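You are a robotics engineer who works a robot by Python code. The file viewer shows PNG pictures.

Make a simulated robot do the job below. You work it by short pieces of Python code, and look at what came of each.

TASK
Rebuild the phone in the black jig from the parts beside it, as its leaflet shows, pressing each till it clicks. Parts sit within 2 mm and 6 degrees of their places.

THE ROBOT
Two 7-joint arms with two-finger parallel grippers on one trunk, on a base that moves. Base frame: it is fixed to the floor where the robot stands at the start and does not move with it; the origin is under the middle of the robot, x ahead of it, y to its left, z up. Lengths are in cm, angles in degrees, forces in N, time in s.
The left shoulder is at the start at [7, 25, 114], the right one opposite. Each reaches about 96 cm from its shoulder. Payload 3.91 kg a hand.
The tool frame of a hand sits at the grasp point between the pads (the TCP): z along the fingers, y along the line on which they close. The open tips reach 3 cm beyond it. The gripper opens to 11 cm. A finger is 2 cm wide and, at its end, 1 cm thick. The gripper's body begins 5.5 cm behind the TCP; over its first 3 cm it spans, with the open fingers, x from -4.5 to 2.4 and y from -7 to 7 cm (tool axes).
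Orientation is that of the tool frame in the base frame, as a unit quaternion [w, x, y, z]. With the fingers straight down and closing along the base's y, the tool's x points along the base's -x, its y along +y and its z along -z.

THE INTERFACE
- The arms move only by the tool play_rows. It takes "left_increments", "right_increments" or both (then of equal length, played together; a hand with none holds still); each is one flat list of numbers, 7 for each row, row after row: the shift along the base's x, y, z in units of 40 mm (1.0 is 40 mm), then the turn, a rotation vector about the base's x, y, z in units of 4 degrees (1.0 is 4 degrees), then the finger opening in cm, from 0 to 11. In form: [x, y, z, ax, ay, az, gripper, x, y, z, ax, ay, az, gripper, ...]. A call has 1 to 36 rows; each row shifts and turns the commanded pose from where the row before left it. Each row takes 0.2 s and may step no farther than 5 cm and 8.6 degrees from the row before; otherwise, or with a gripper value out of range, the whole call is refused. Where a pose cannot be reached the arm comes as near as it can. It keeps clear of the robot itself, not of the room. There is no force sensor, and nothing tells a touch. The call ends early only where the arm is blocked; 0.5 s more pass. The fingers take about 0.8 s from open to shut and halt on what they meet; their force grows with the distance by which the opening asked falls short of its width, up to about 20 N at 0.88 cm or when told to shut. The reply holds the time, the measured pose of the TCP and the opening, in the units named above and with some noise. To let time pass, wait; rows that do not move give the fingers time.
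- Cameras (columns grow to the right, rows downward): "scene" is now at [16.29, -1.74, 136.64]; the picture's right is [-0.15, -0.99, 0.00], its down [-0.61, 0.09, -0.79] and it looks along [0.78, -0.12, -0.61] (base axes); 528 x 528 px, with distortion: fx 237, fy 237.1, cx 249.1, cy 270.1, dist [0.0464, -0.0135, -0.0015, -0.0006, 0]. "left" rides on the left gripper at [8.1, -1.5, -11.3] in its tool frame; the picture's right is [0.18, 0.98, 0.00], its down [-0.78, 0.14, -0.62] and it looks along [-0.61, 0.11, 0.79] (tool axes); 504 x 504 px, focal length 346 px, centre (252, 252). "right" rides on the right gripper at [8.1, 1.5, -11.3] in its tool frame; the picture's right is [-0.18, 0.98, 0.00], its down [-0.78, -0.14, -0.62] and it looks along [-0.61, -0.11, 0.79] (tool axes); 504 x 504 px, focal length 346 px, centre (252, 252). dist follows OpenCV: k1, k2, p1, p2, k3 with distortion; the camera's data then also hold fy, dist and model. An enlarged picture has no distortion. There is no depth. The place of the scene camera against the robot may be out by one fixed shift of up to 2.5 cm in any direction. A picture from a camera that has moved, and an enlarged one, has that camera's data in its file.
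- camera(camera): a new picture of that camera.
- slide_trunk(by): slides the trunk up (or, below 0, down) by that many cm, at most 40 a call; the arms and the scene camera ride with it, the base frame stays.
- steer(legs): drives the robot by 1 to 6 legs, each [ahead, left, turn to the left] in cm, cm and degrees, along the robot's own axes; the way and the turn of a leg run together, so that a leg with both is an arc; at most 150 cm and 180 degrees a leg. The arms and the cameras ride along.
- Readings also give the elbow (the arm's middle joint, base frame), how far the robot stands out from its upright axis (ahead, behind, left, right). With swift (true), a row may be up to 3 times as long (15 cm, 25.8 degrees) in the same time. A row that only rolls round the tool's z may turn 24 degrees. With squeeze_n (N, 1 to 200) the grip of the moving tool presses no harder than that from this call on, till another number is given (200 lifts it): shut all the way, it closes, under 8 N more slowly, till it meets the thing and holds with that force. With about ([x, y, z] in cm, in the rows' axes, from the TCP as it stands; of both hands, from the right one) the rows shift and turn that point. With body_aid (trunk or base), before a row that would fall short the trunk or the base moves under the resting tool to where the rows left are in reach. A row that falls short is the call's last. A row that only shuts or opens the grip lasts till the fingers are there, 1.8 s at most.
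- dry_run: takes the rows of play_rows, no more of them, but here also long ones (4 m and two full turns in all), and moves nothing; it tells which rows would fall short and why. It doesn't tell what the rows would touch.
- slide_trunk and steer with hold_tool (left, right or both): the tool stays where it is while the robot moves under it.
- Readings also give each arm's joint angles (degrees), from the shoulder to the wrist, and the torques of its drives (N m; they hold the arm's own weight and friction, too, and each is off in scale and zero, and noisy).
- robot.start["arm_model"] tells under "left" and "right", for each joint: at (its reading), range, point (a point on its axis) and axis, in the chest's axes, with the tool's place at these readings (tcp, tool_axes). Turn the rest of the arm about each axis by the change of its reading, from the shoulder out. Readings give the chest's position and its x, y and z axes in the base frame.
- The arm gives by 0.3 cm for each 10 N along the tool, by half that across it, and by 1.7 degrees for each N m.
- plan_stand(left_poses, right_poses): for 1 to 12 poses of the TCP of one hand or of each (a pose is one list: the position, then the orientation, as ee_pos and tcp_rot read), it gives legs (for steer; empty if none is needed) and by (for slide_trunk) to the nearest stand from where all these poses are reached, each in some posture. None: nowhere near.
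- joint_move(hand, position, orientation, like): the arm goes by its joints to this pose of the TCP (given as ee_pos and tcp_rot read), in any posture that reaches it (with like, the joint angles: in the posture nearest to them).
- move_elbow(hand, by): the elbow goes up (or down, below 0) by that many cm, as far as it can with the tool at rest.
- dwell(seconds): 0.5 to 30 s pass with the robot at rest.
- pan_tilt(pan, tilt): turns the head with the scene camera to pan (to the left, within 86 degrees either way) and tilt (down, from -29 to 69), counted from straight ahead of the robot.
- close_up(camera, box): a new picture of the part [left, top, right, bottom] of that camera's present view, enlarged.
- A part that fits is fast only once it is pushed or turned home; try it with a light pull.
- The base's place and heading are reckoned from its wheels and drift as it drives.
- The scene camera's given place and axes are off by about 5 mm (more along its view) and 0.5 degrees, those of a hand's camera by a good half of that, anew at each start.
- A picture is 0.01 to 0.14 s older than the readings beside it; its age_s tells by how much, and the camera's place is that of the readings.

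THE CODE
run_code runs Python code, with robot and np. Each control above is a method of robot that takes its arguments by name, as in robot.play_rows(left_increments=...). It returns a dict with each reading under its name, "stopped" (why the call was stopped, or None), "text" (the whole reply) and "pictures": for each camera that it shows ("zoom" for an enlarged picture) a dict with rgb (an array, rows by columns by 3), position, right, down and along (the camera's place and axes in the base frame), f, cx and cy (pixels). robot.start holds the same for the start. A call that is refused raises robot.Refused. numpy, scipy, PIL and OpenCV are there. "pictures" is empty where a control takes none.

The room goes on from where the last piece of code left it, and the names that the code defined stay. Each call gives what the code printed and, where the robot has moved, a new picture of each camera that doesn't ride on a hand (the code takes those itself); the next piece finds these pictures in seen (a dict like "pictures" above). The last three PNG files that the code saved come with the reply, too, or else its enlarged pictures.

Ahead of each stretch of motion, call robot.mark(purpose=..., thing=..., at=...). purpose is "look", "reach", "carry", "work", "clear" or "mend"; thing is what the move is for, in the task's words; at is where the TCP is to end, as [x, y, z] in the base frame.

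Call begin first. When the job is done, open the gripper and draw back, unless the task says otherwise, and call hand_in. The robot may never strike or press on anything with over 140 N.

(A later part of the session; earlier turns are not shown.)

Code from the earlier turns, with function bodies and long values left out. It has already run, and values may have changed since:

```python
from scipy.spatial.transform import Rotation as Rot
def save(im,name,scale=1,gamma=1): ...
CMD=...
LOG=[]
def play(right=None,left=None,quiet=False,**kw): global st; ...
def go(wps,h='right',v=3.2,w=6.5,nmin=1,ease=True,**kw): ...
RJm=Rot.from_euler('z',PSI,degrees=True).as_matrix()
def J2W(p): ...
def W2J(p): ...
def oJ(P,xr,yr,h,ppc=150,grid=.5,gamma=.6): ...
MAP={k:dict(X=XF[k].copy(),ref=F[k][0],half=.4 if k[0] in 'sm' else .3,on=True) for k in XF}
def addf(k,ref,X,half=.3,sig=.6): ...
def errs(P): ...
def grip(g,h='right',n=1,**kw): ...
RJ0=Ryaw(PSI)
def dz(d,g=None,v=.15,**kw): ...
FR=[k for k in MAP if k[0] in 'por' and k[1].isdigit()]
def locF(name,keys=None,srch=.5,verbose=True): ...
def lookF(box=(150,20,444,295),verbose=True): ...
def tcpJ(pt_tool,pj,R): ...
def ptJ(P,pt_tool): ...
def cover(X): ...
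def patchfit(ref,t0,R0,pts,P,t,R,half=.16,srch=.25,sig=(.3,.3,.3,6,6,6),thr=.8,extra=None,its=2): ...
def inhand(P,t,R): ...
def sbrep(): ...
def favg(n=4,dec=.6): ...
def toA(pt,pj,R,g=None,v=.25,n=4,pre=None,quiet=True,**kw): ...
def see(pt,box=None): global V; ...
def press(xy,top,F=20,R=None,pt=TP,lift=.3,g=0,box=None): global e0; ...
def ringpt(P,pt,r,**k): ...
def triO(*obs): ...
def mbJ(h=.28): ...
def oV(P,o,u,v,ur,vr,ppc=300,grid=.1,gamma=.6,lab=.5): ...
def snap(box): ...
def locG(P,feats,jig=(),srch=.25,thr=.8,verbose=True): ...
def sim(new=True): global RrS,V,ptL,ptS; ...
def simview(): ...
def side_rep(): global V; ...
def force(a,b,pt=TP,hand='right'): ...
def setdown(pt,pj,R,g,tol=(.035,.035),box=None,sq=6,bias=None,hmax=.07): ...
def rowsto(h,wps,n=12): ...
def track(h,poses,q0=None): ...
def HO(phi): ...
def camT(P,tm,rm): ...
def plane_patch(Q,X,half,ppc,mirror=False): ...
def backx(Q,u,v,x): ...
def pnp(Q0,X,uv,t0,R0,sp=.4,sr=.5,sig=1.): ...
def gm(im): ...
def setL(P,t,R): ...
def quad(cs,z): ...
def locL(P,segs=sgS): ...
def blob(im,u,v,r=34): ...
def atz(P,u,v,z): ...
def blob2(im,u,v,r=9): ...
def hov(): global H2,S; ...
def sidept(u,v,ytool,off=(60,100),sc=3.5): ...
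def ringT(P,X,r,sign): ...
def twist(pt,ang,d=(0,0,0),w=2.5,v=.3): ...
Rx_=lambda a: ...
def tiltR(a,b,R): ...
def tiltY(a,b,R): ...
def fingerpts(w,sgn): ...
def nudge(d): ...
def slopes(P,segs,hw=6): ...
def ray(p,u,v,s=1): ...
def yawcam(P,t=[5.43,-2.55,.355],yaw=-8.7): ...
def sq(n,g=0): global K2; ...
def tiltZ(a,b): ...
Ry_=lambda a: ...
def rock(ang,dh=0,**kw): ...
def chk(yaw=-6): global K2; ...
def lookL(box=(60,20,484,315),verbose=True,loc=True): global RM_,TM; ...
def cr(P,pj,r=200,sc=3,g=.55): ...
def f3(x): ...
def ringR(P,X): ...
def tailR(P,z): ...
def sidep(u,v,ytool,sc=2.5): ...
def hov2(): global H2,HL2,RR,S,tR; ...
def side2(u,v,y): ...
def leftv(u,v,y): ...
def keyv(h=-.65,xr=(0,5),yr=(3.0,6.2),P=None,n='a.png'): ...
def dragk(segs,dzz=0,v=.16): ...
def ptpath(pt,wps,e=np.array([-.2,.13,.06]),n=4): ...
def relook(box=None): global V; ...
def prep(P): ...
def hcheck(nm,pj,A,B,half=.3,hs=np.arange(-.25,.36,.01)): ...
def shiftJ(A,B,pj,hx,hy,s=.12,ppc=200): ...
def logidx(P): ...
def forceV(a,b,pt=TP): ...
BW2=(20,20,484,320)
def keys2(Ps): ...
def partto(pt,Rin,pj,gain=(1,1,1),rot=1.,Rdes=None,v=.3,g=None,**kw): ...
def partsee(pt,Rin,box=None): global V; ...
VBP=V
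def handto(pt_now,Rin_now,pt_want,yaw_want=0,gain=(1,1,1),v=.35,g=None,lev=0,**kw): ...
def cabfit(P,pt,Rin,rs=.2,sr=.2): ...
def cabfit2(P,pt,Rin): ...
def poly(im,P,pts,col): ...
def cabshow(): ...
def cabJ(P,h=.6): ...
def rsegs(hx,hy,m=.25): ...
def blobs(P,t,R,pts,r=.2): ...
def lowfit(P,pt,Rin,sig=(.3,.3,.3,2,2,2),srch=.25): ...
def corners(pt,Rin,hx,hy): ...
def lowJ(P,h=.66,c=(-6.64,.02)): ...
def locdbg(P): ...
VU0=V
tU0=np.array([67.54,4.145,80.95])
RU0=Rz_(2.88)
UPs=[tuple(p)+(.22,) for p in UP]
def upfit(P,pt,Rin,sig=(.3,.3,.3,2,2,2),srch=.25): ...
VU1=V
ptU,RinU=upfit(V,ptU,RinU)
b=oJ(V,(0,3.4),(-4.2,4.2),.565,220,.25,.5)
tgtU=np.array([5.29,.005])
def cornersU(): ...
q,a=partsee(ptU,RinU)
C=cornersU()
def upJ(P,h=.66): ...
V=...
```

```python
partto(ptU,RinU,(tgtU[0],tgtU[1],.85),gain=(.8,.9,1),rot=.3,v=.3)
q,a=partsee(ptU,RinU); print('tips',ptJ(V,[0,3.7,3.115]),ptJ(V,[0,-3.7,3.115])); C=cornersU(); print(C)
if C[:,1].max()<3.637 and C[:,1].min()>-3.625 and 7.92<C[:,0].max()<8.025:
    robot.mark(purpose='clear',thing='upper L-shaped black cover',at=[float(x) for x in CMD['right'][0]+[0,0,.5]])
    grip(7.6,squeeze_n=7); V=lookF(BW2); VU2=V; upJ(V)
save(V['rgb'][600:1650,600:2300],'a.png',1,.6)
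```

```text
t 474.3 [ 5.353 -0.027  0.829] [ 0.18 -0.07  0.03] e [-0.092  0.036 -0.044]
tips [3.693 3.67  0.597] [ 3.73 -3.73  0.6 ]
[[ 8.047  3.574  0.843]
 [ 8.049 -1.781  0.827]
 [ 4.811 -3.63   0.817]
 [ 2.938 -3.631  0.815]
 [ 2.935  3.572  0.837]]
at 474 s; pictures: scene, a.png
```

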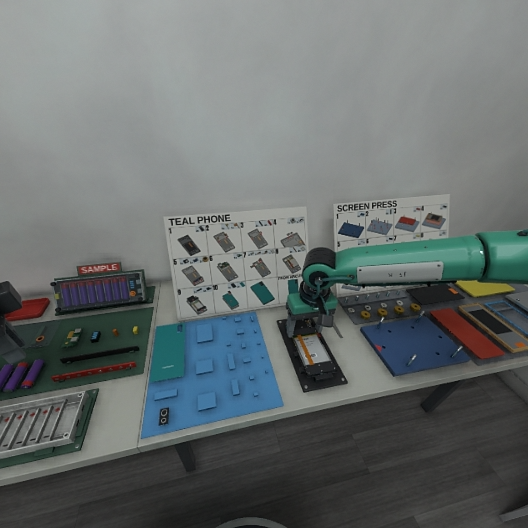

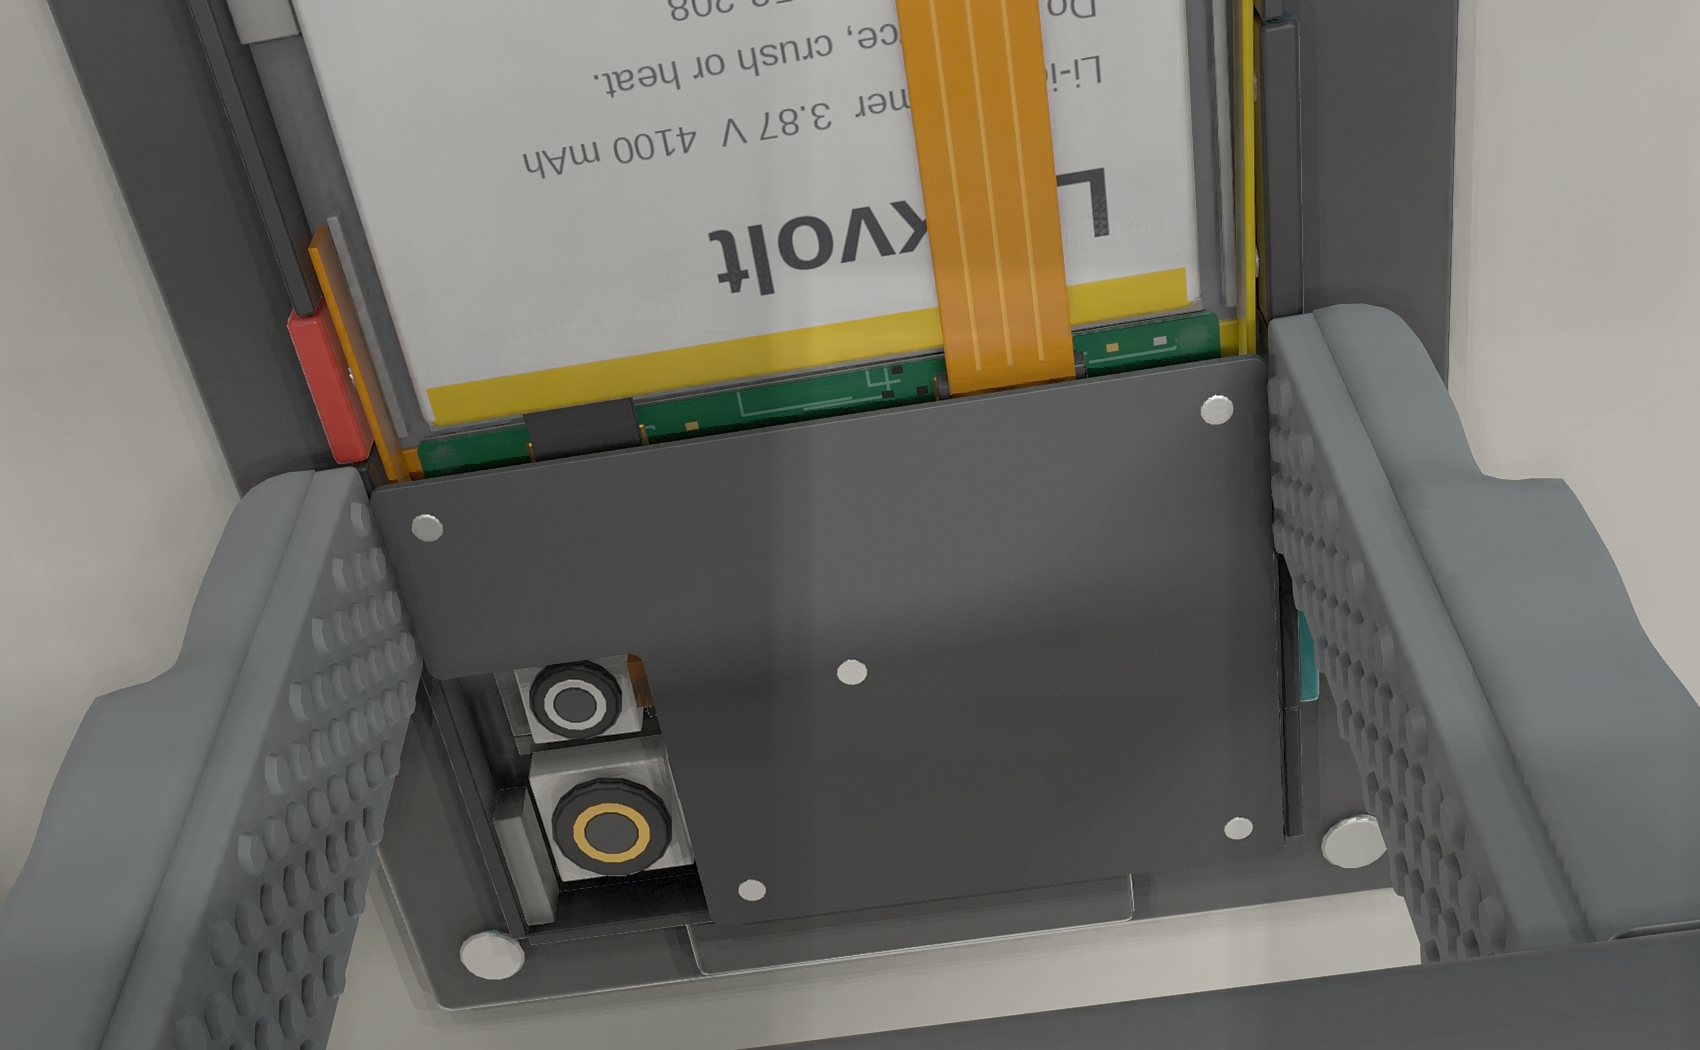

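```python
partto(ptU,RinU,(5.28,tgtU[1],.83),gain=(.65,.65,.5),rot=0.,v=.3)
q,a=partsee(ptU,RinU); print('tips',ptJ(V,[0,3.7,3.115]),ptJ(V,[0,-3.7,3.115])); C=cornersU(); print(C)
if C[:,1].max()<3.64 and C[:,1].min()>-3.628 and 7.91<C[:,0].max()<8.035:
    robot.mark(purpose='clear',thing='upper L-shaped black cover',at=[float(x) for x in CMD['right'][0]+[0,0,.5]])
    grip(7.6,squeeze_n=7); V=lookF(BW2); VU2=V; upJ(V)
save(V['rgb'][600:1650,600:2300],'a.png',1,.6)
```

```text
t 474.6 [ 5.349 -0.019  0.843] [ 0.23 -0.1   0.03] e [-0.05   0.023 -0.032]
tips [3.688 3.678 0.614] [ 3.726 -3.722  0.609]
[[ 8.041  3.583  0.862]
 [ 8.045 -1.772  0.84 ]
 [ 4.807 -3.622  0.827]
 [ 2.934 -3.623  0.824]
 [ 2.929  3.58   0.853]]
at 475 s; pictures: scene, a.png
```

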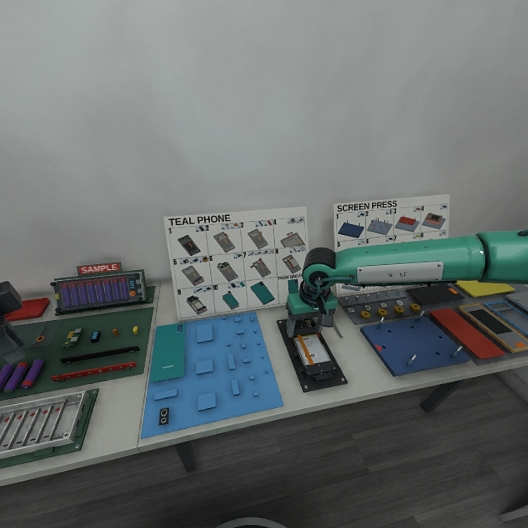

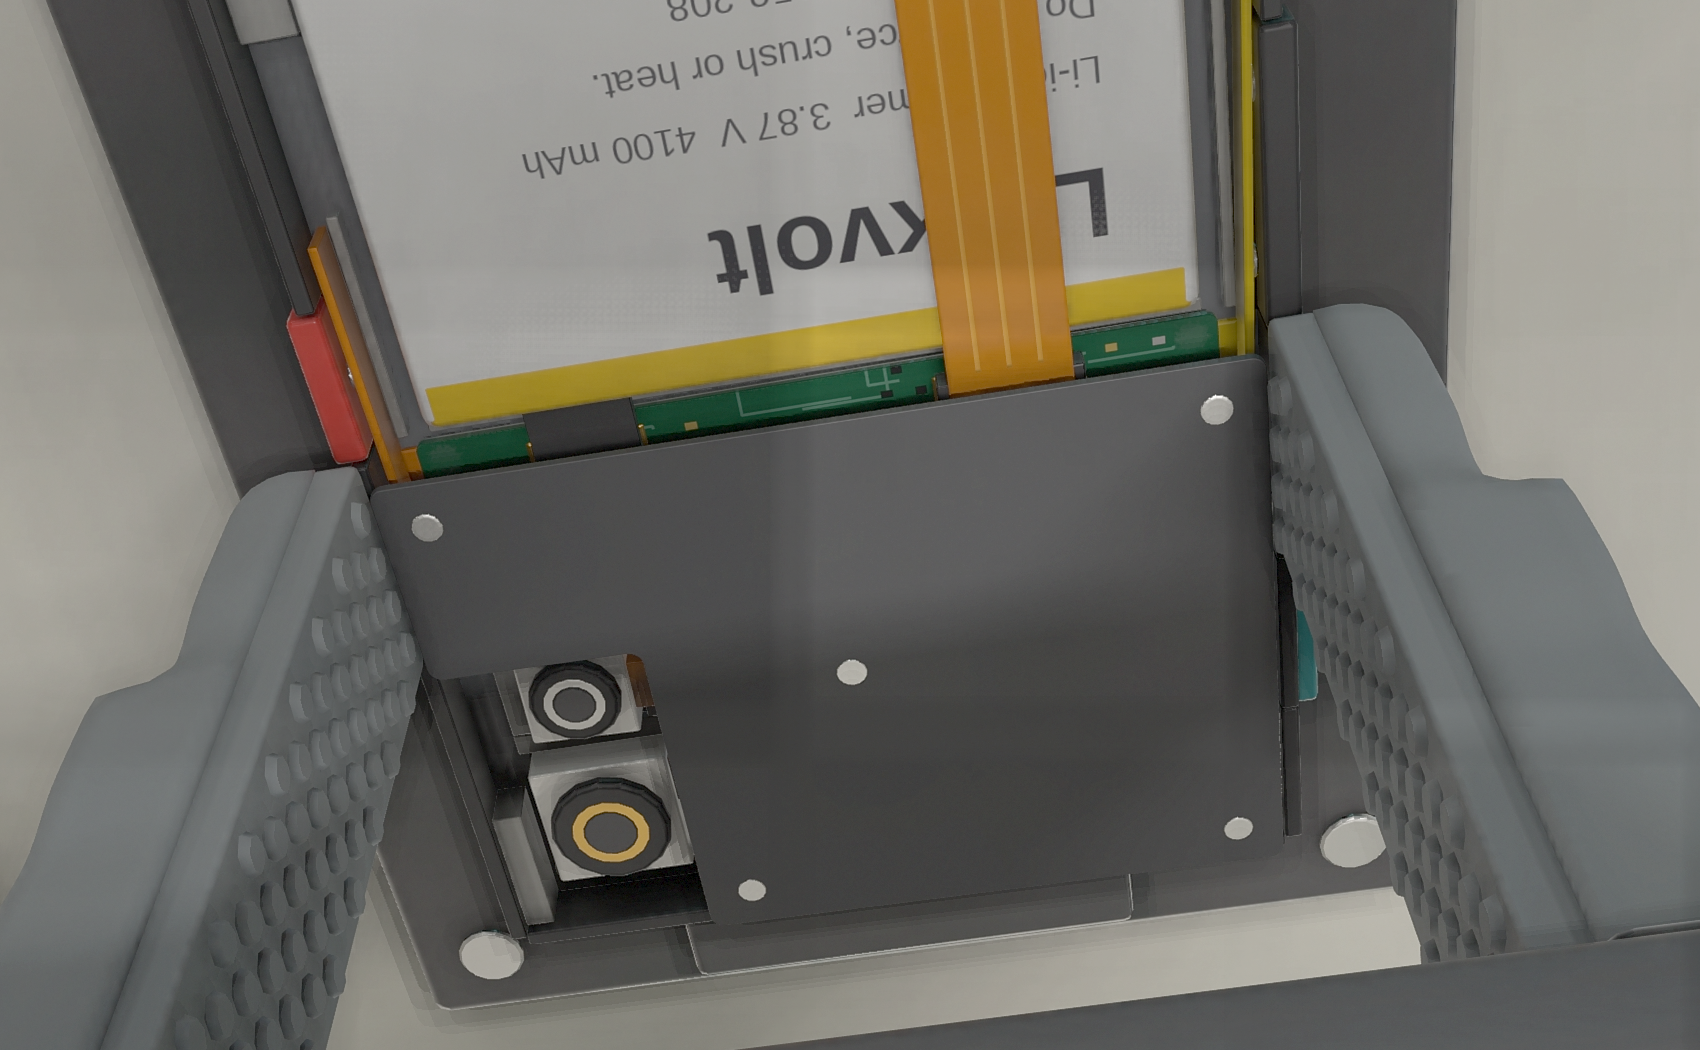

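```python
q,a=partsee(ptU,RinU); C=cornersU()
if C[:,0].max()>8.03:
    partto(ptU,RinU,(5.28,tgtU[1],.84),gain=(.9,.8,0),rot=0.,v=.3,nmin=2)
    q,a=partsee(ptU,RinU); C=cornersU()
print(C)
if C[:,1].max()<3.642 and C[:,1].min()>-3.63 and 7.90<C[:,0].max()<8.035:
    robot.mark(purpose='clear',thing='upper L-shaped black cover',at=[float(x) for x in CMD['right'][0]+[0,0,.5]])
    grip(7.6,squeeze_n=7); V=lookF(BW2); VU2=V; upJ(V)
save(V['rgb'][600:1650,600:2300],'a.png',1,.6)
```

```text
t 474.6 [ 5.349 -0.019  0.842] [ 0.22 -0.09  0.03] e [-0.05   0.024 -0.032]
t 475.1 [5.26  0.041 0.817] [ 0.13 -0.13  0.03] e [-0.08   0.067 -0.058]
[[ 7.954  3.642  0.832]
 [ 7.956 -1.713  0.82 ]
 [ 4.718 -3.563  0.808]
 [ 2.845 -3.564  0.803]
 [ 2.842  3.639  0.82 ]]
right t 475.8 cmd [ 72.552 -22.192  85.538] err [-0.052  0.032 -0.048] rot [ 0.07 -0.43 -0.2 ] w 7.59
v289 frame: n 19 res 0.4 J [3.557 0.005 3.722] rpy [-0.07 -0.45  0.29] d prior [-0.06 -0.    0.01 -0.41  0.11  0.18]
patches 5 [0.99, 0.99, 0.98, 0.98, 0.98] res [0.1, 0.1, 0.4, 0.1, 0.1] d [ 0.07   0.017 -0.003 -0.449  0.038  0.017] sd [0.005 0.001 0.006 0.081 0.068 0.04 ]
cover [5.361 0.019 0.657] [-0.45  0.06  0.02]
[[ 8.055  3.619  0.627]
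 [ 8.057 -1.736  0.668]
 [ 4.818 -3.584  0.686]
 [ 2.945 -3.585  0.688]
 [ 2.943  3.618  0.632]]
at 476 s; pictures: scene, a.png
```

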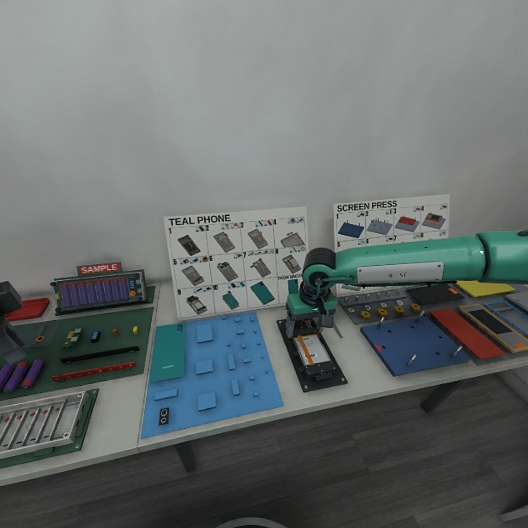

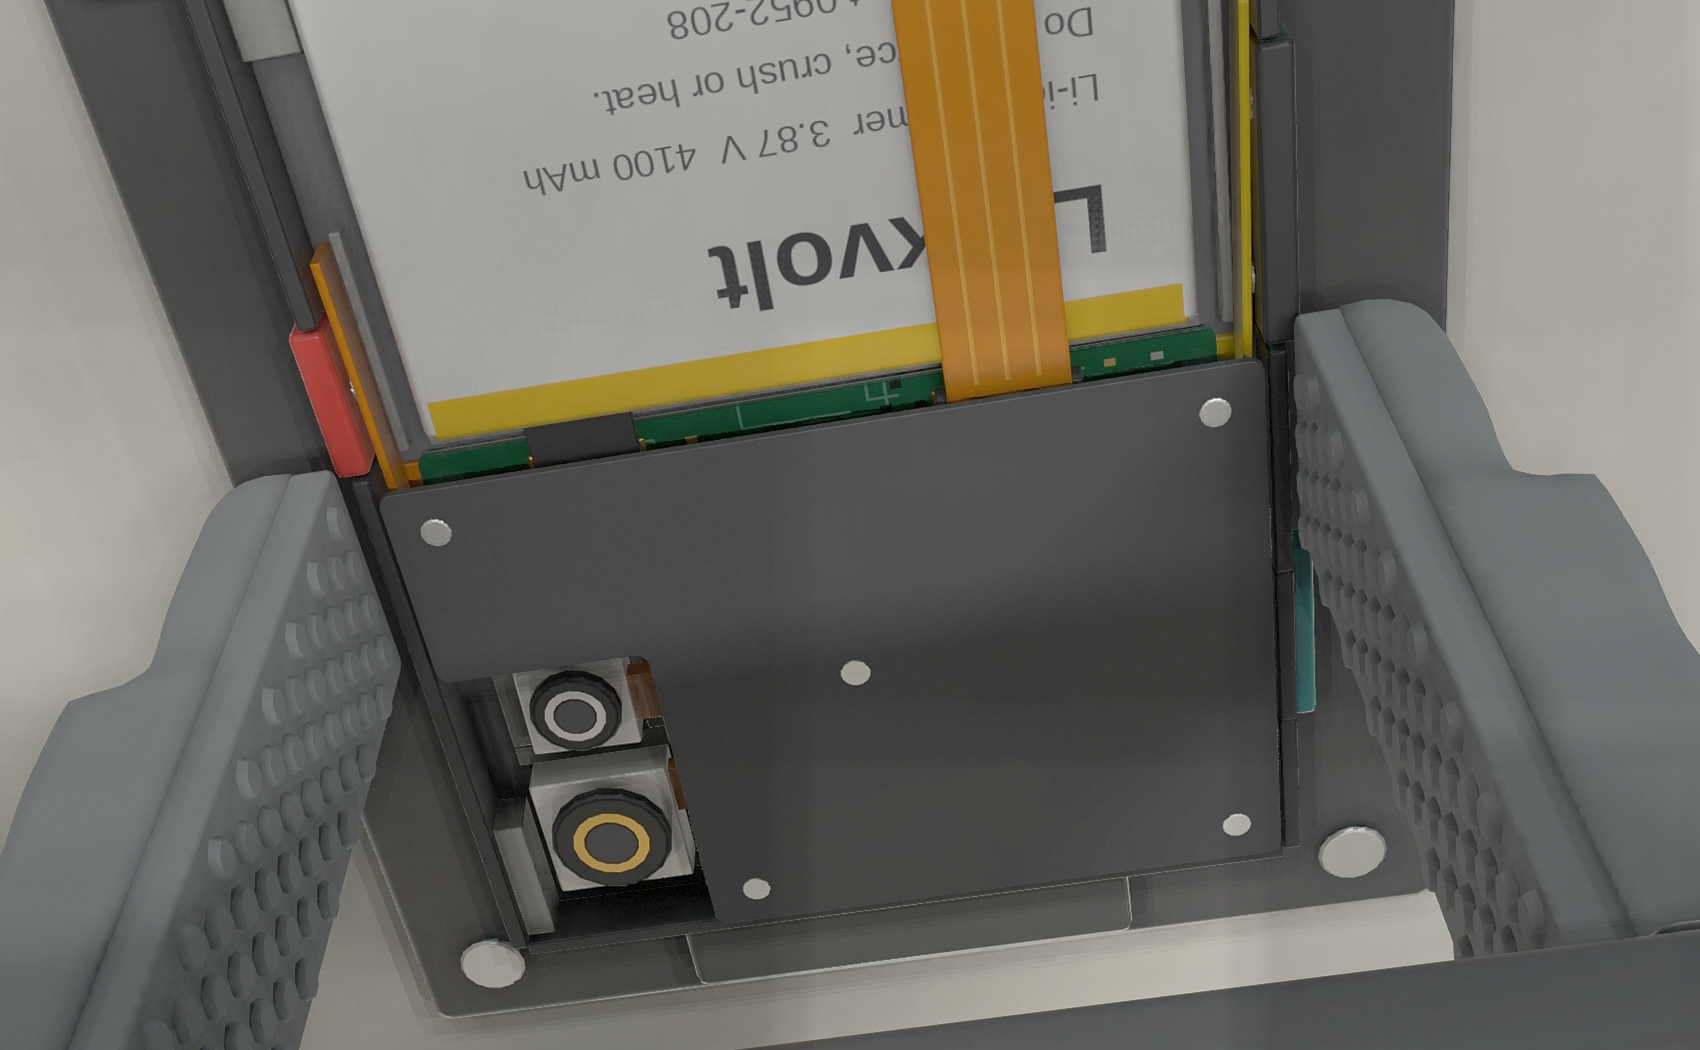

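```python
a=oJ(V,(7.3,8.5),(-4.2,4.2),.565,220,.25,.45); b=oJ(V,(7.3,8.5),(-4.2,4.2),.66,220,.25,.45); c=oJ(V,(2.3,3.6),(-4.2,4.2),.66,220,.25,.5)
save(np.vstack([a,b,c]),'a.png')
im,o=cr(V,(8.0,-2,.6),110,7,.45); im2,o=cr(V,(8.0,3.5,.6),110,7,.45); save(np.hstack([im,im2]),'b.png',.6)
```

```text
at 476 s; pictures: a.png, b.png
```

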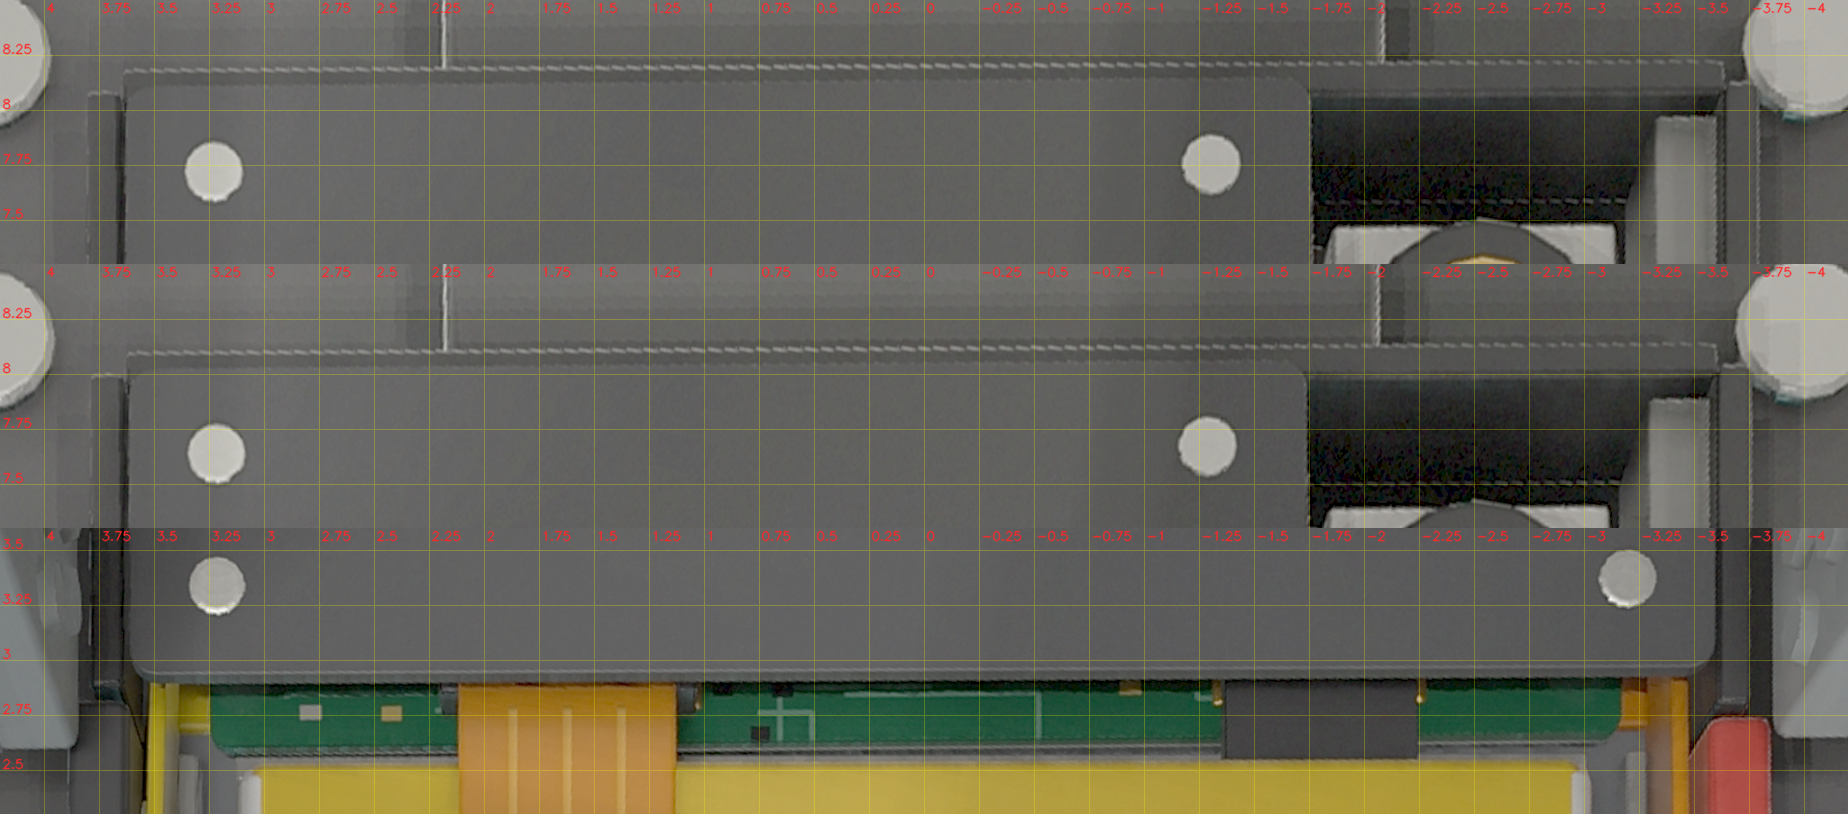

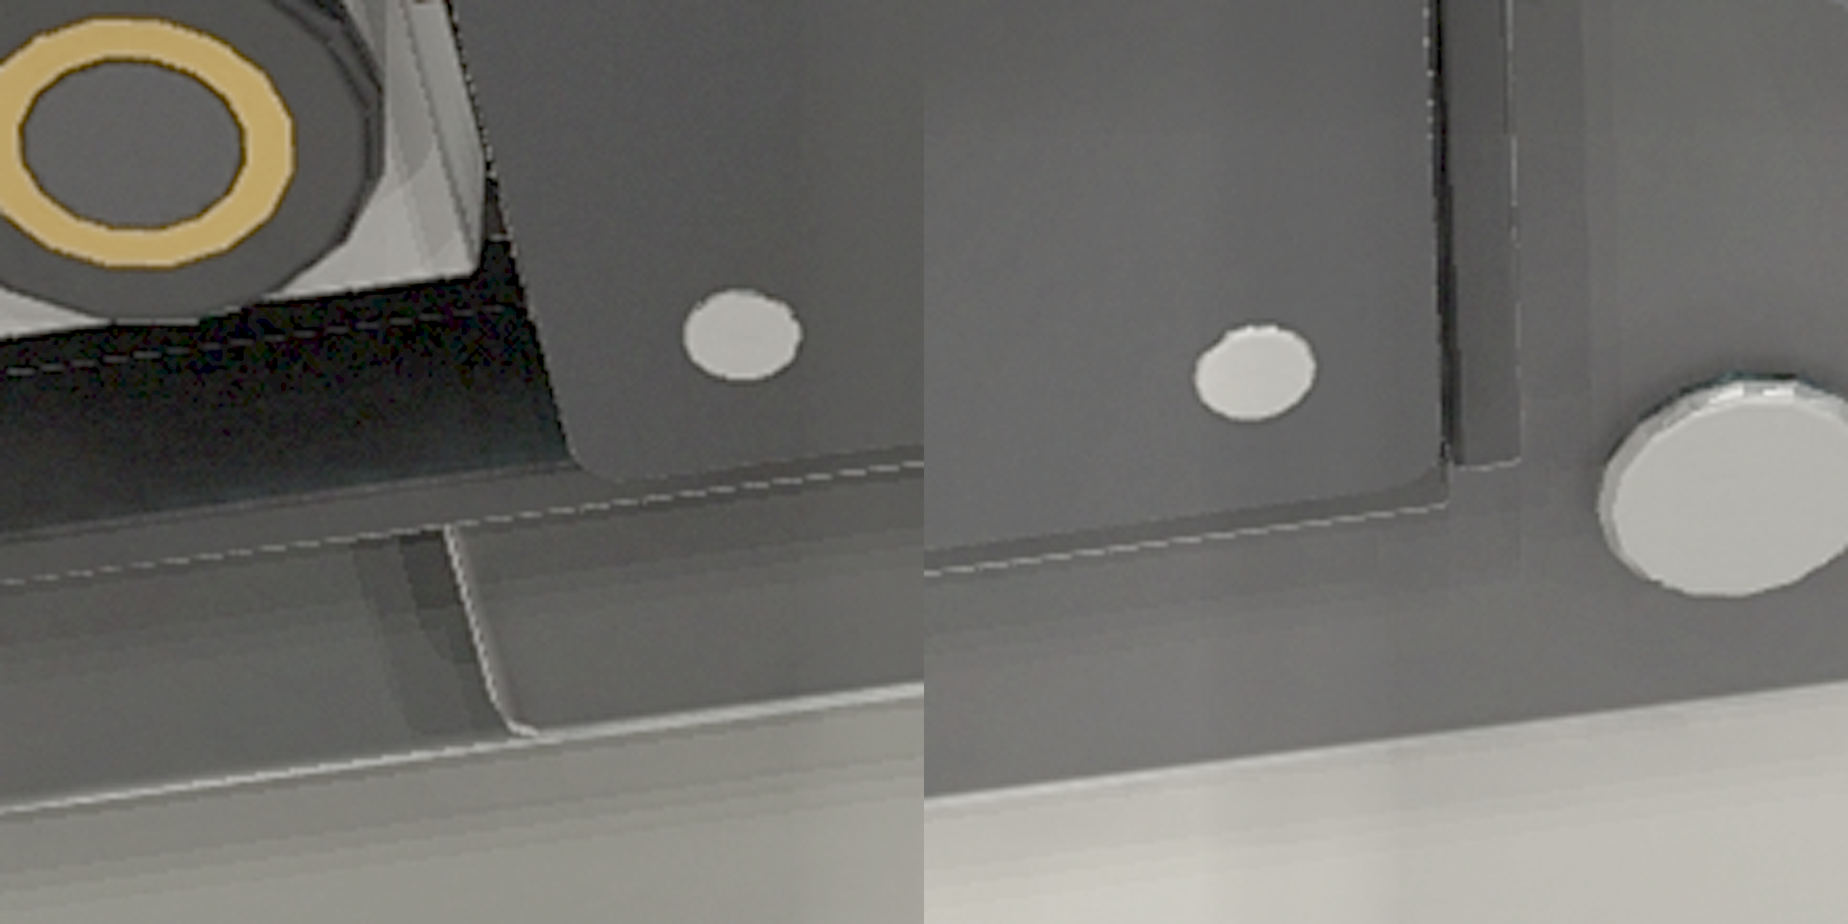

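```python
robot.mark(purpose='work',thing='upper L-shaped black cover',at=[float(x) for x in J2W((5.25,.5,3.65))])
e,Re=favg(); print(e); p0=CMD['right'][0].copy(); R=CMD['right'][1]
up=J2W(tcpJ([0,0,3.115],[5.35,.45,1.05],RJ0))-e
go([(p0+[0,0,.45],None,7.6),(up,None,5.)],v=.7,quiet=True); grip(0,squeeze_n=20,quiet=True); i0=len(LOG)-1
V=lookF(BW2); VU3=V; print('tip',ptJ(V,[0,0,3.115]),'e',errs(V)[0]); upJ(V)
save(V['rgb'][400:1650,600:2300],'a.png',1,.6)
```

```text
[-0.087  0.038 -0.041]
v290 frame: n 14 res 0.4 J [5.243 0.432 4.188] rpy [ 0.17 -0.46  0.29] d prior [-0.03 -0.02  0.04 -0.28 -0.01  0.07]
tip [5.268 0.441 1.073] e [-0.193  0.015 -0.018]
patches 3 [0.99, 0.37, 0.23, 0.98, 0.98] res [0.0, 0.0, 0.0] d [ 0.065  0.018  0.004 -0.401 -0.014  0.036] sd [0.004 0.002 0.007 0.147 0.125 0.053]
cover [5.355 0.02  0.664] [-0.4   0.01  0.04]
[[ 8.048  3.622  0.638]
 [ 8.052 -1.733  0.676]
 [ 4.814 -3.583  0.689]
 [ 2.941 -3.584  0.689]
 [ 2.936  3.618  0.639]]
at 478 s; pictures: scene, a.png
```

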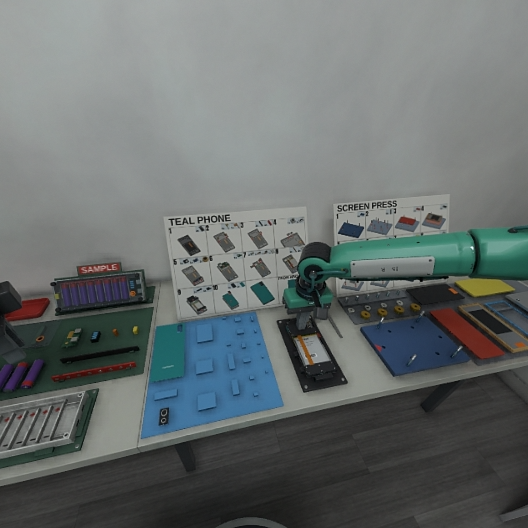

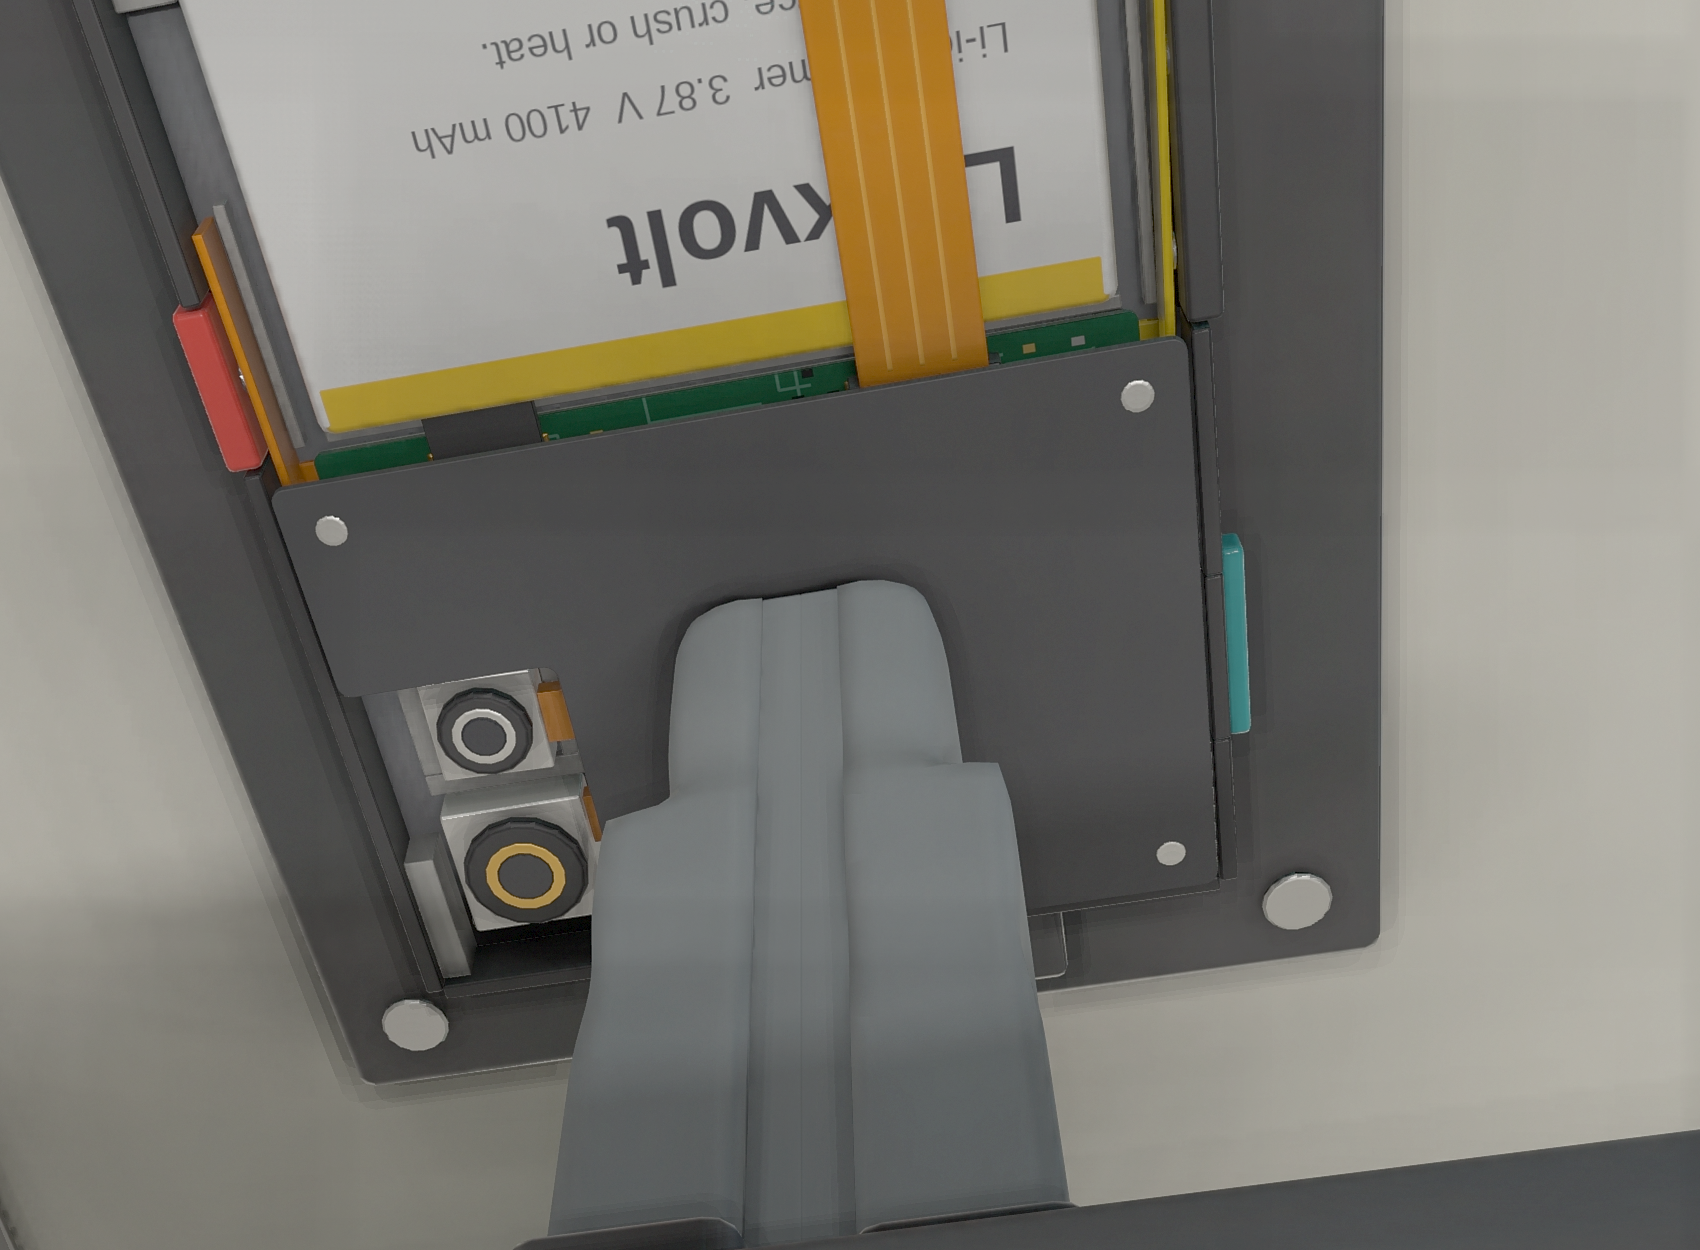

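```python
p0=CMD['right'][0].copy(); R=CMD['right'][1]; xJ=RJm[:,0]
play(right=[(p0+[0,0,-.2],R,0),(p0+[0,0,-.36],R,0),(p0+[0,0,-.44]-.025*xJ,R,0),(p0+[0,0,-.51]-.07*xJ,R,0)],quiet=True)
V=lookF(BW2); VU4=V; print('tip',ptJ(V,[0,0,3.115]),'e',errs(V)[0]); upJ(V); force(i0,len(LOG)-1)
a=oJ(V,(7.3,8.5),(-4.2,4.2),.565,220,.25,.45); c=oJ(V,(2.3,3.6),(-4.2,4.2),.6,220,.25,.5)
save(np.vstack([a,c]),'a.png')
```

```text
v291 frame: n 14 res 0.4 J [5.223 0.46  3.752] rpy [ 0.12 -0.45  0.28] d prior [-0.05  0.01 -0.09 -0.33  0.    0.06]
tip [5.247 0.467 0.637] e [-0.144  0.046  0.056]
patches 3 [0.99, 0.16, 0.35, 0.98, 0.98] res [0.0, 0.0, 0.0] d [ 0.069  0.061 -0.029 -0.161 -0.51  -0.039] sd [0.004 0.002 0.007 0.143 0.122 0.052]
cover [5.362 0.062 0.631] [-0.19 -0.5  -0.04]
[[ 8.06   3.66   0.643]
 [ 8.056 -1.695  0.661]
 [ 4.816 -3.54   0.638]
 [ 2.943 -3.539  0.622]
 [ 2.948  3.664  0.599]]
479.2 [-0.58  1.1   0.06  1.   -0.03 -0.15 -0.02] F [ 0.2 -0.5  0.7] res [-0.19  1.32  0.23  0.83 -0.11 -0.07 -0.02]
at 479 s; pictures: scene, a.png
```

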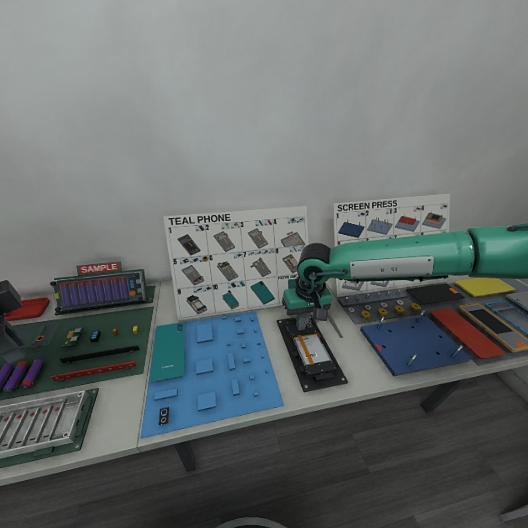

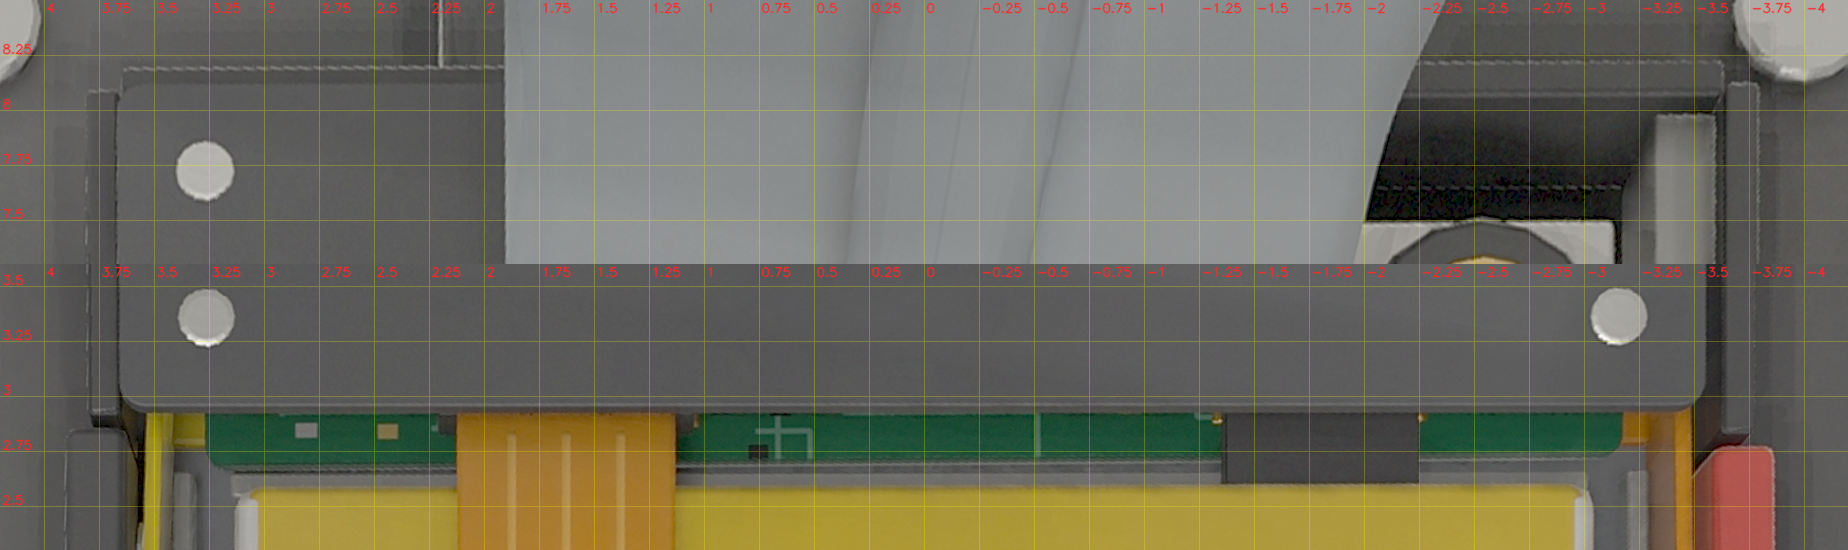

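```python
p0=CMD['right'][0].copy(); d=RJm@np.array([-.085,-.06,0])
play(right=[(p0+d*.5,R,0),(p0+d,R,0)],quiet=True)
V=lookF(BW2); VU5=V; print('tip',ptJ(V,[0,0,3.115]),'e',errs(V)[0]); upJ(V); force(i0,len(LOG)-1)
a=oJ(V,(7.3,8.5),(-4.2,4.2),.565,220,.25,.45); c=oJ(V,(2.3,3.6),(-4.2,4.2),.6,220,.25,.5)
save(np.vstack([a,c]),'a.png')
```

```text
v292 frame: n 14 res 0.4 J [5.184 0.417 3.665] rpy [ 0.16 -0.42  0.29] d prior [-0.01  0.01  0.03 -0.28  0.03  0.07]
tip [5.207 0.426 0.55 ] e [-0.099  0.065 -0.031]
patches 3 [0.99, 0.16, 0.2, 0.98, 0.98] res [0.0, 0.0, 0.0] d [ 0.03   0.016 -0.116 -0.391 -0.026 -0.038] sd [0.004 0.002 0.007 0.141 0.119 0.052]
cover [5.321 0.019 0.544] [-0.39 -0.01 -0.04]
[[ 8.019  3.617  0.52 ]
 [ 8.015 -1.738  0.556]
 [ 4.775 -3.584  0.569]
 [ 2.902 -3.582  0.568]
 [ 2.907  3.621  0.519]]
479.8 [-0.02  0.95 -0.07  0.12  0.01 -0.1  -0.09] F [-0.1 -0.1  0.2] res [ 0.03  0.99 -0.06  0.14  0.02 -0.07 -0.09]
at 480 s; pictures: scene, a.png
```

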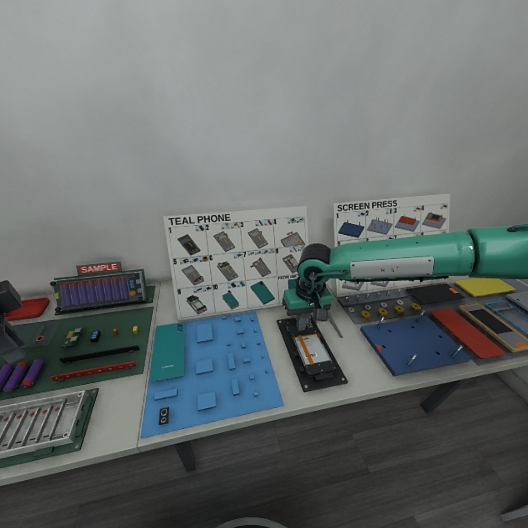

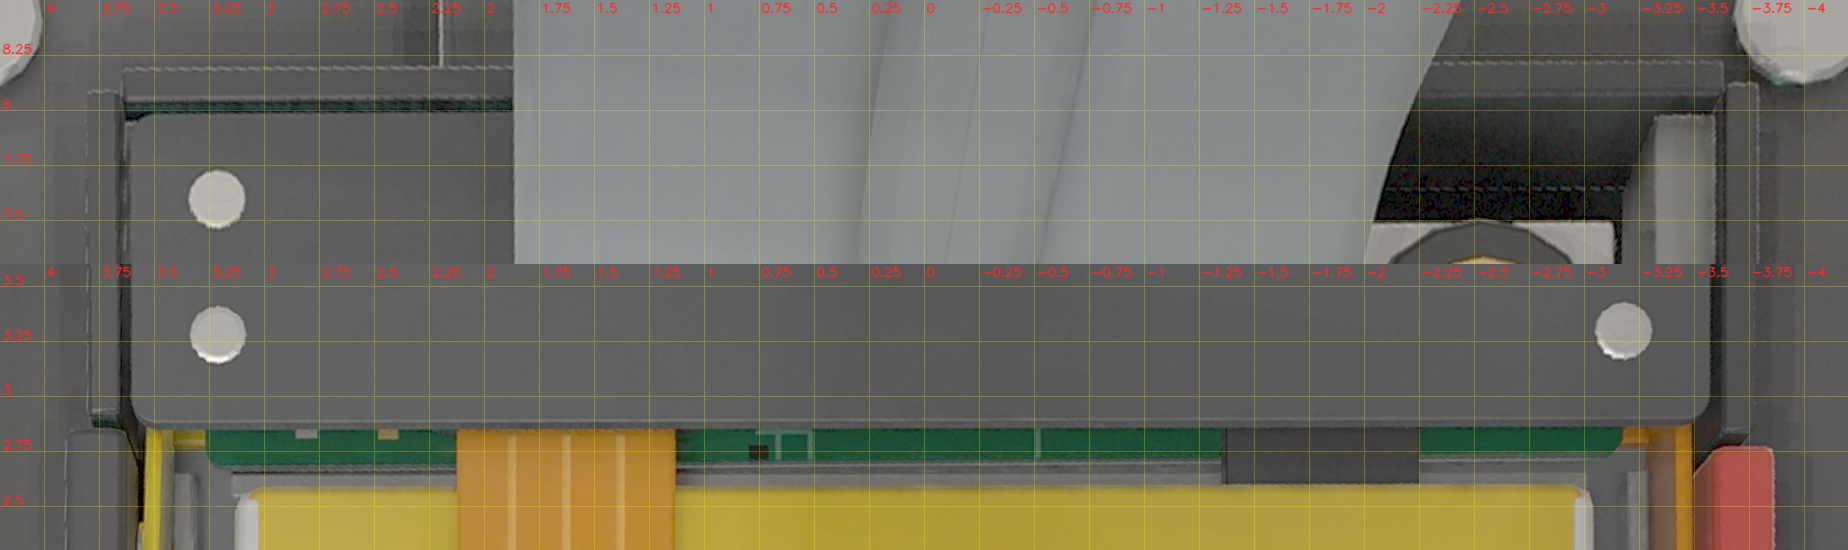

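```python
dz(-.78,v=.28,quiet=True)
V=lookF(BW2); VU6=V; print('tip',ptJ(V,[0,0,3.115]),'e',errs(V)[0]); upJ(V,.55); force(i0,len(LOG)-1)
a=oJ(V,(7.3,8.5),(-4.2,4.2),.565,220,.25,.45); c=oJ(V,(2.3,3.6),(-4.2,4.2),.55,220,.25,.5)
save(np.vstack([a,c]),'a.png')
```

```text
v293 frame: n 14 res 0.4 J [5.175 0.417 3.65 ] rpy [ 0.17 -0.6   0.3 ] d prior [-0.    0.01  0.04 -0.27 -0.03  0.08]
tip [5.207 0.426 0.535] e [-0.108  0.064  0.734]
patches 3 [0.99, -0.02, 0.21, 0.98, 0.98] res [0.0, 0.0, 0.0] d [ 0.031  0.015 -0.008 -0.412 -0.112 -0.049] sd [0.004 0.002 0.007 0.14  0.119 0.052]
cover [5.321 0.019 0.542] [-0.42 -0.09 -0.05]
[[ 8.02   3.616  0.52 ]
 [ 8.015 -1.738  0.559]
 [ 4.774 -3.584  0.568]
 [ 2.901 -3.582  0.565]
 [ 2.908  3.621  0.512]]
480.9 [-8.06 -0.61 -5.12 -0.27 -0.13 -0.42 -0.07] F [-1.8 -1.6 17.3] res [-0.28  0.09  0.37 -0.03 -0.    0.01 -0.07]
at 481 s; pictures: scene, a.png
```

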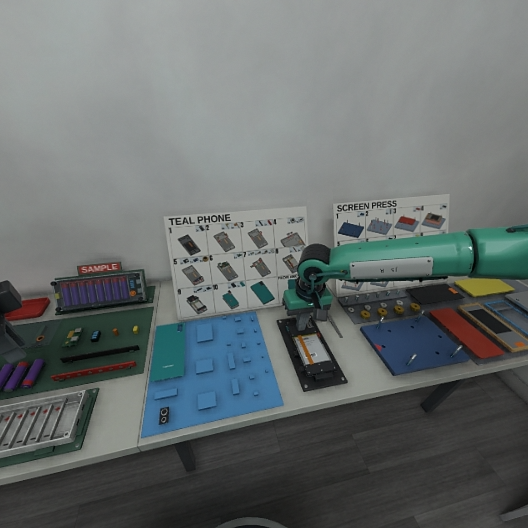

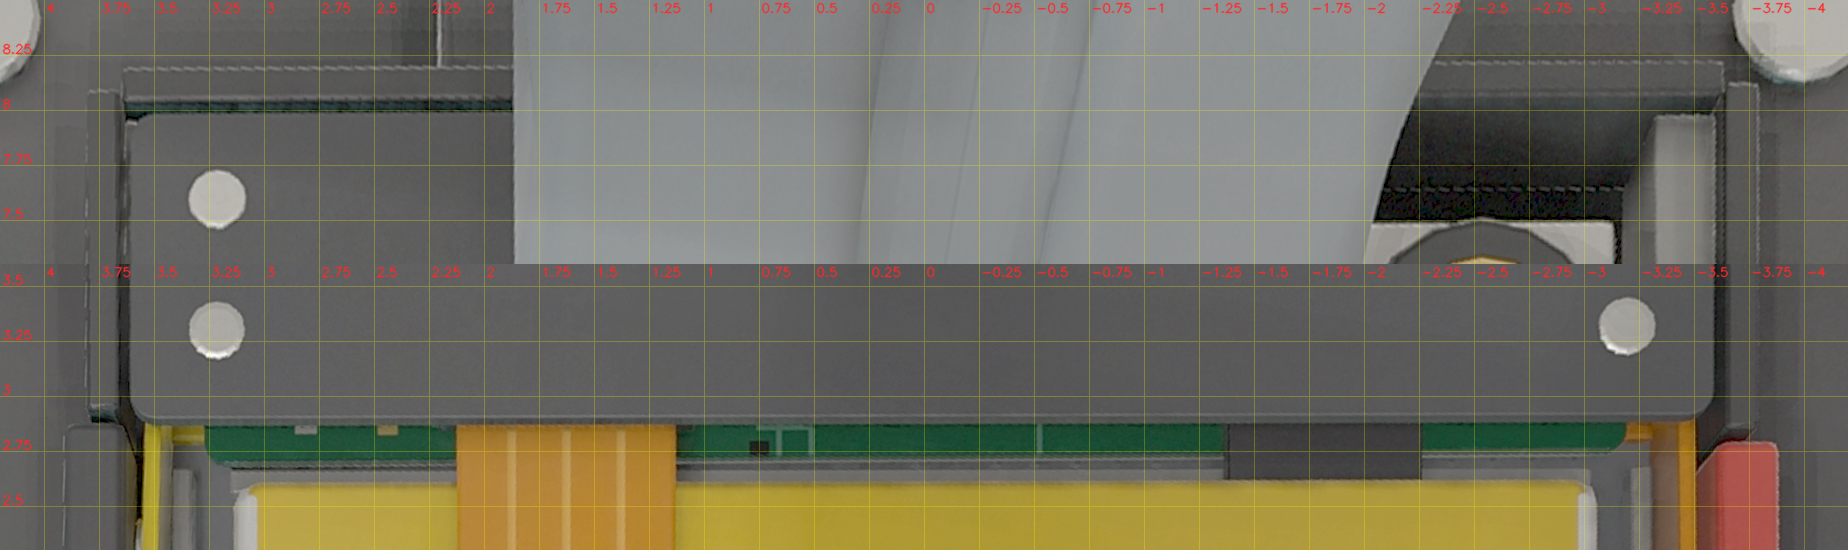

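```python
p0=CMD['right'][0].copy()
robot.mark(purpose='clear',thing='upper L-shaped black cover',at=[float(x) for x in p0+[0,.5,3.0]])
go([(p0+[0,0,1.3],None,0),(p0+[0,.5,3.0],None,8.4)],v=1.0,squeeze_n=20)
V=lookF(BW2); VU7=V; upJ(V,.55)
print([shiftJ(VU6,VU7,(x,y,.555),.22,.22,s=.15) for x,y in((3.3,3.22),(3.3,-3.19),(7.6,3.22))])
for nm,pj in dict(a=(3.3,3.22,.555),b=(3.3,-3.19,.555),c=(7.6,3.22,.555),d=(7.6,-1.29,.555)).items(): hcheck(nm,pj,VU7,VU2,.22) if False else None
save(oJ(V,(-4,9.5),(-5,5),.55,130,1,.55),'a.png')
```

```text
right t 482.2 cmd [ 74.144 -21.234  87.696] err [-0.044  0.134 -0.026] rot [ 0.17  0.03 -0.2 ] w 8.37
v294 frame: n 14 res 0.4 J [5.194 0.892 5.818] rpy [ 0.01 -0.22  0.31] d prior [-0.07 -0.09 -0.07 -0.44 -0.12  0.2 ]
patches 5 [0.99, 0.98, 0.98, 0.97, 0.99] res [0.1, 0.1, 0.1, 0.2, 0.2] d [ 0.033  0.015 -0.018 -0.425  0.004 -0.033] sd [0.004 0.002 0.008 0.113 0.096 0.042]
cover [5.324 0.018 0.532] [-0.42  0.02 -0.03]
[[ 8.021  3.617  0.504]
 [ 8.018 -1.738  0.544]
 [ 4.778 -3.584  0.559]
 [ 2.905 -3.583  0.559]
 [ 2.909  3.62   0.506]]
[(np.float64(-0.001), np.float64(0.0), 0.99), (np.float64(0.0), np.float64(-0.001), 0.99), (np.float64(-0.005), np.float64(-0.0), 1.0)]
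at 482 s; pictures: scene, a.png
```

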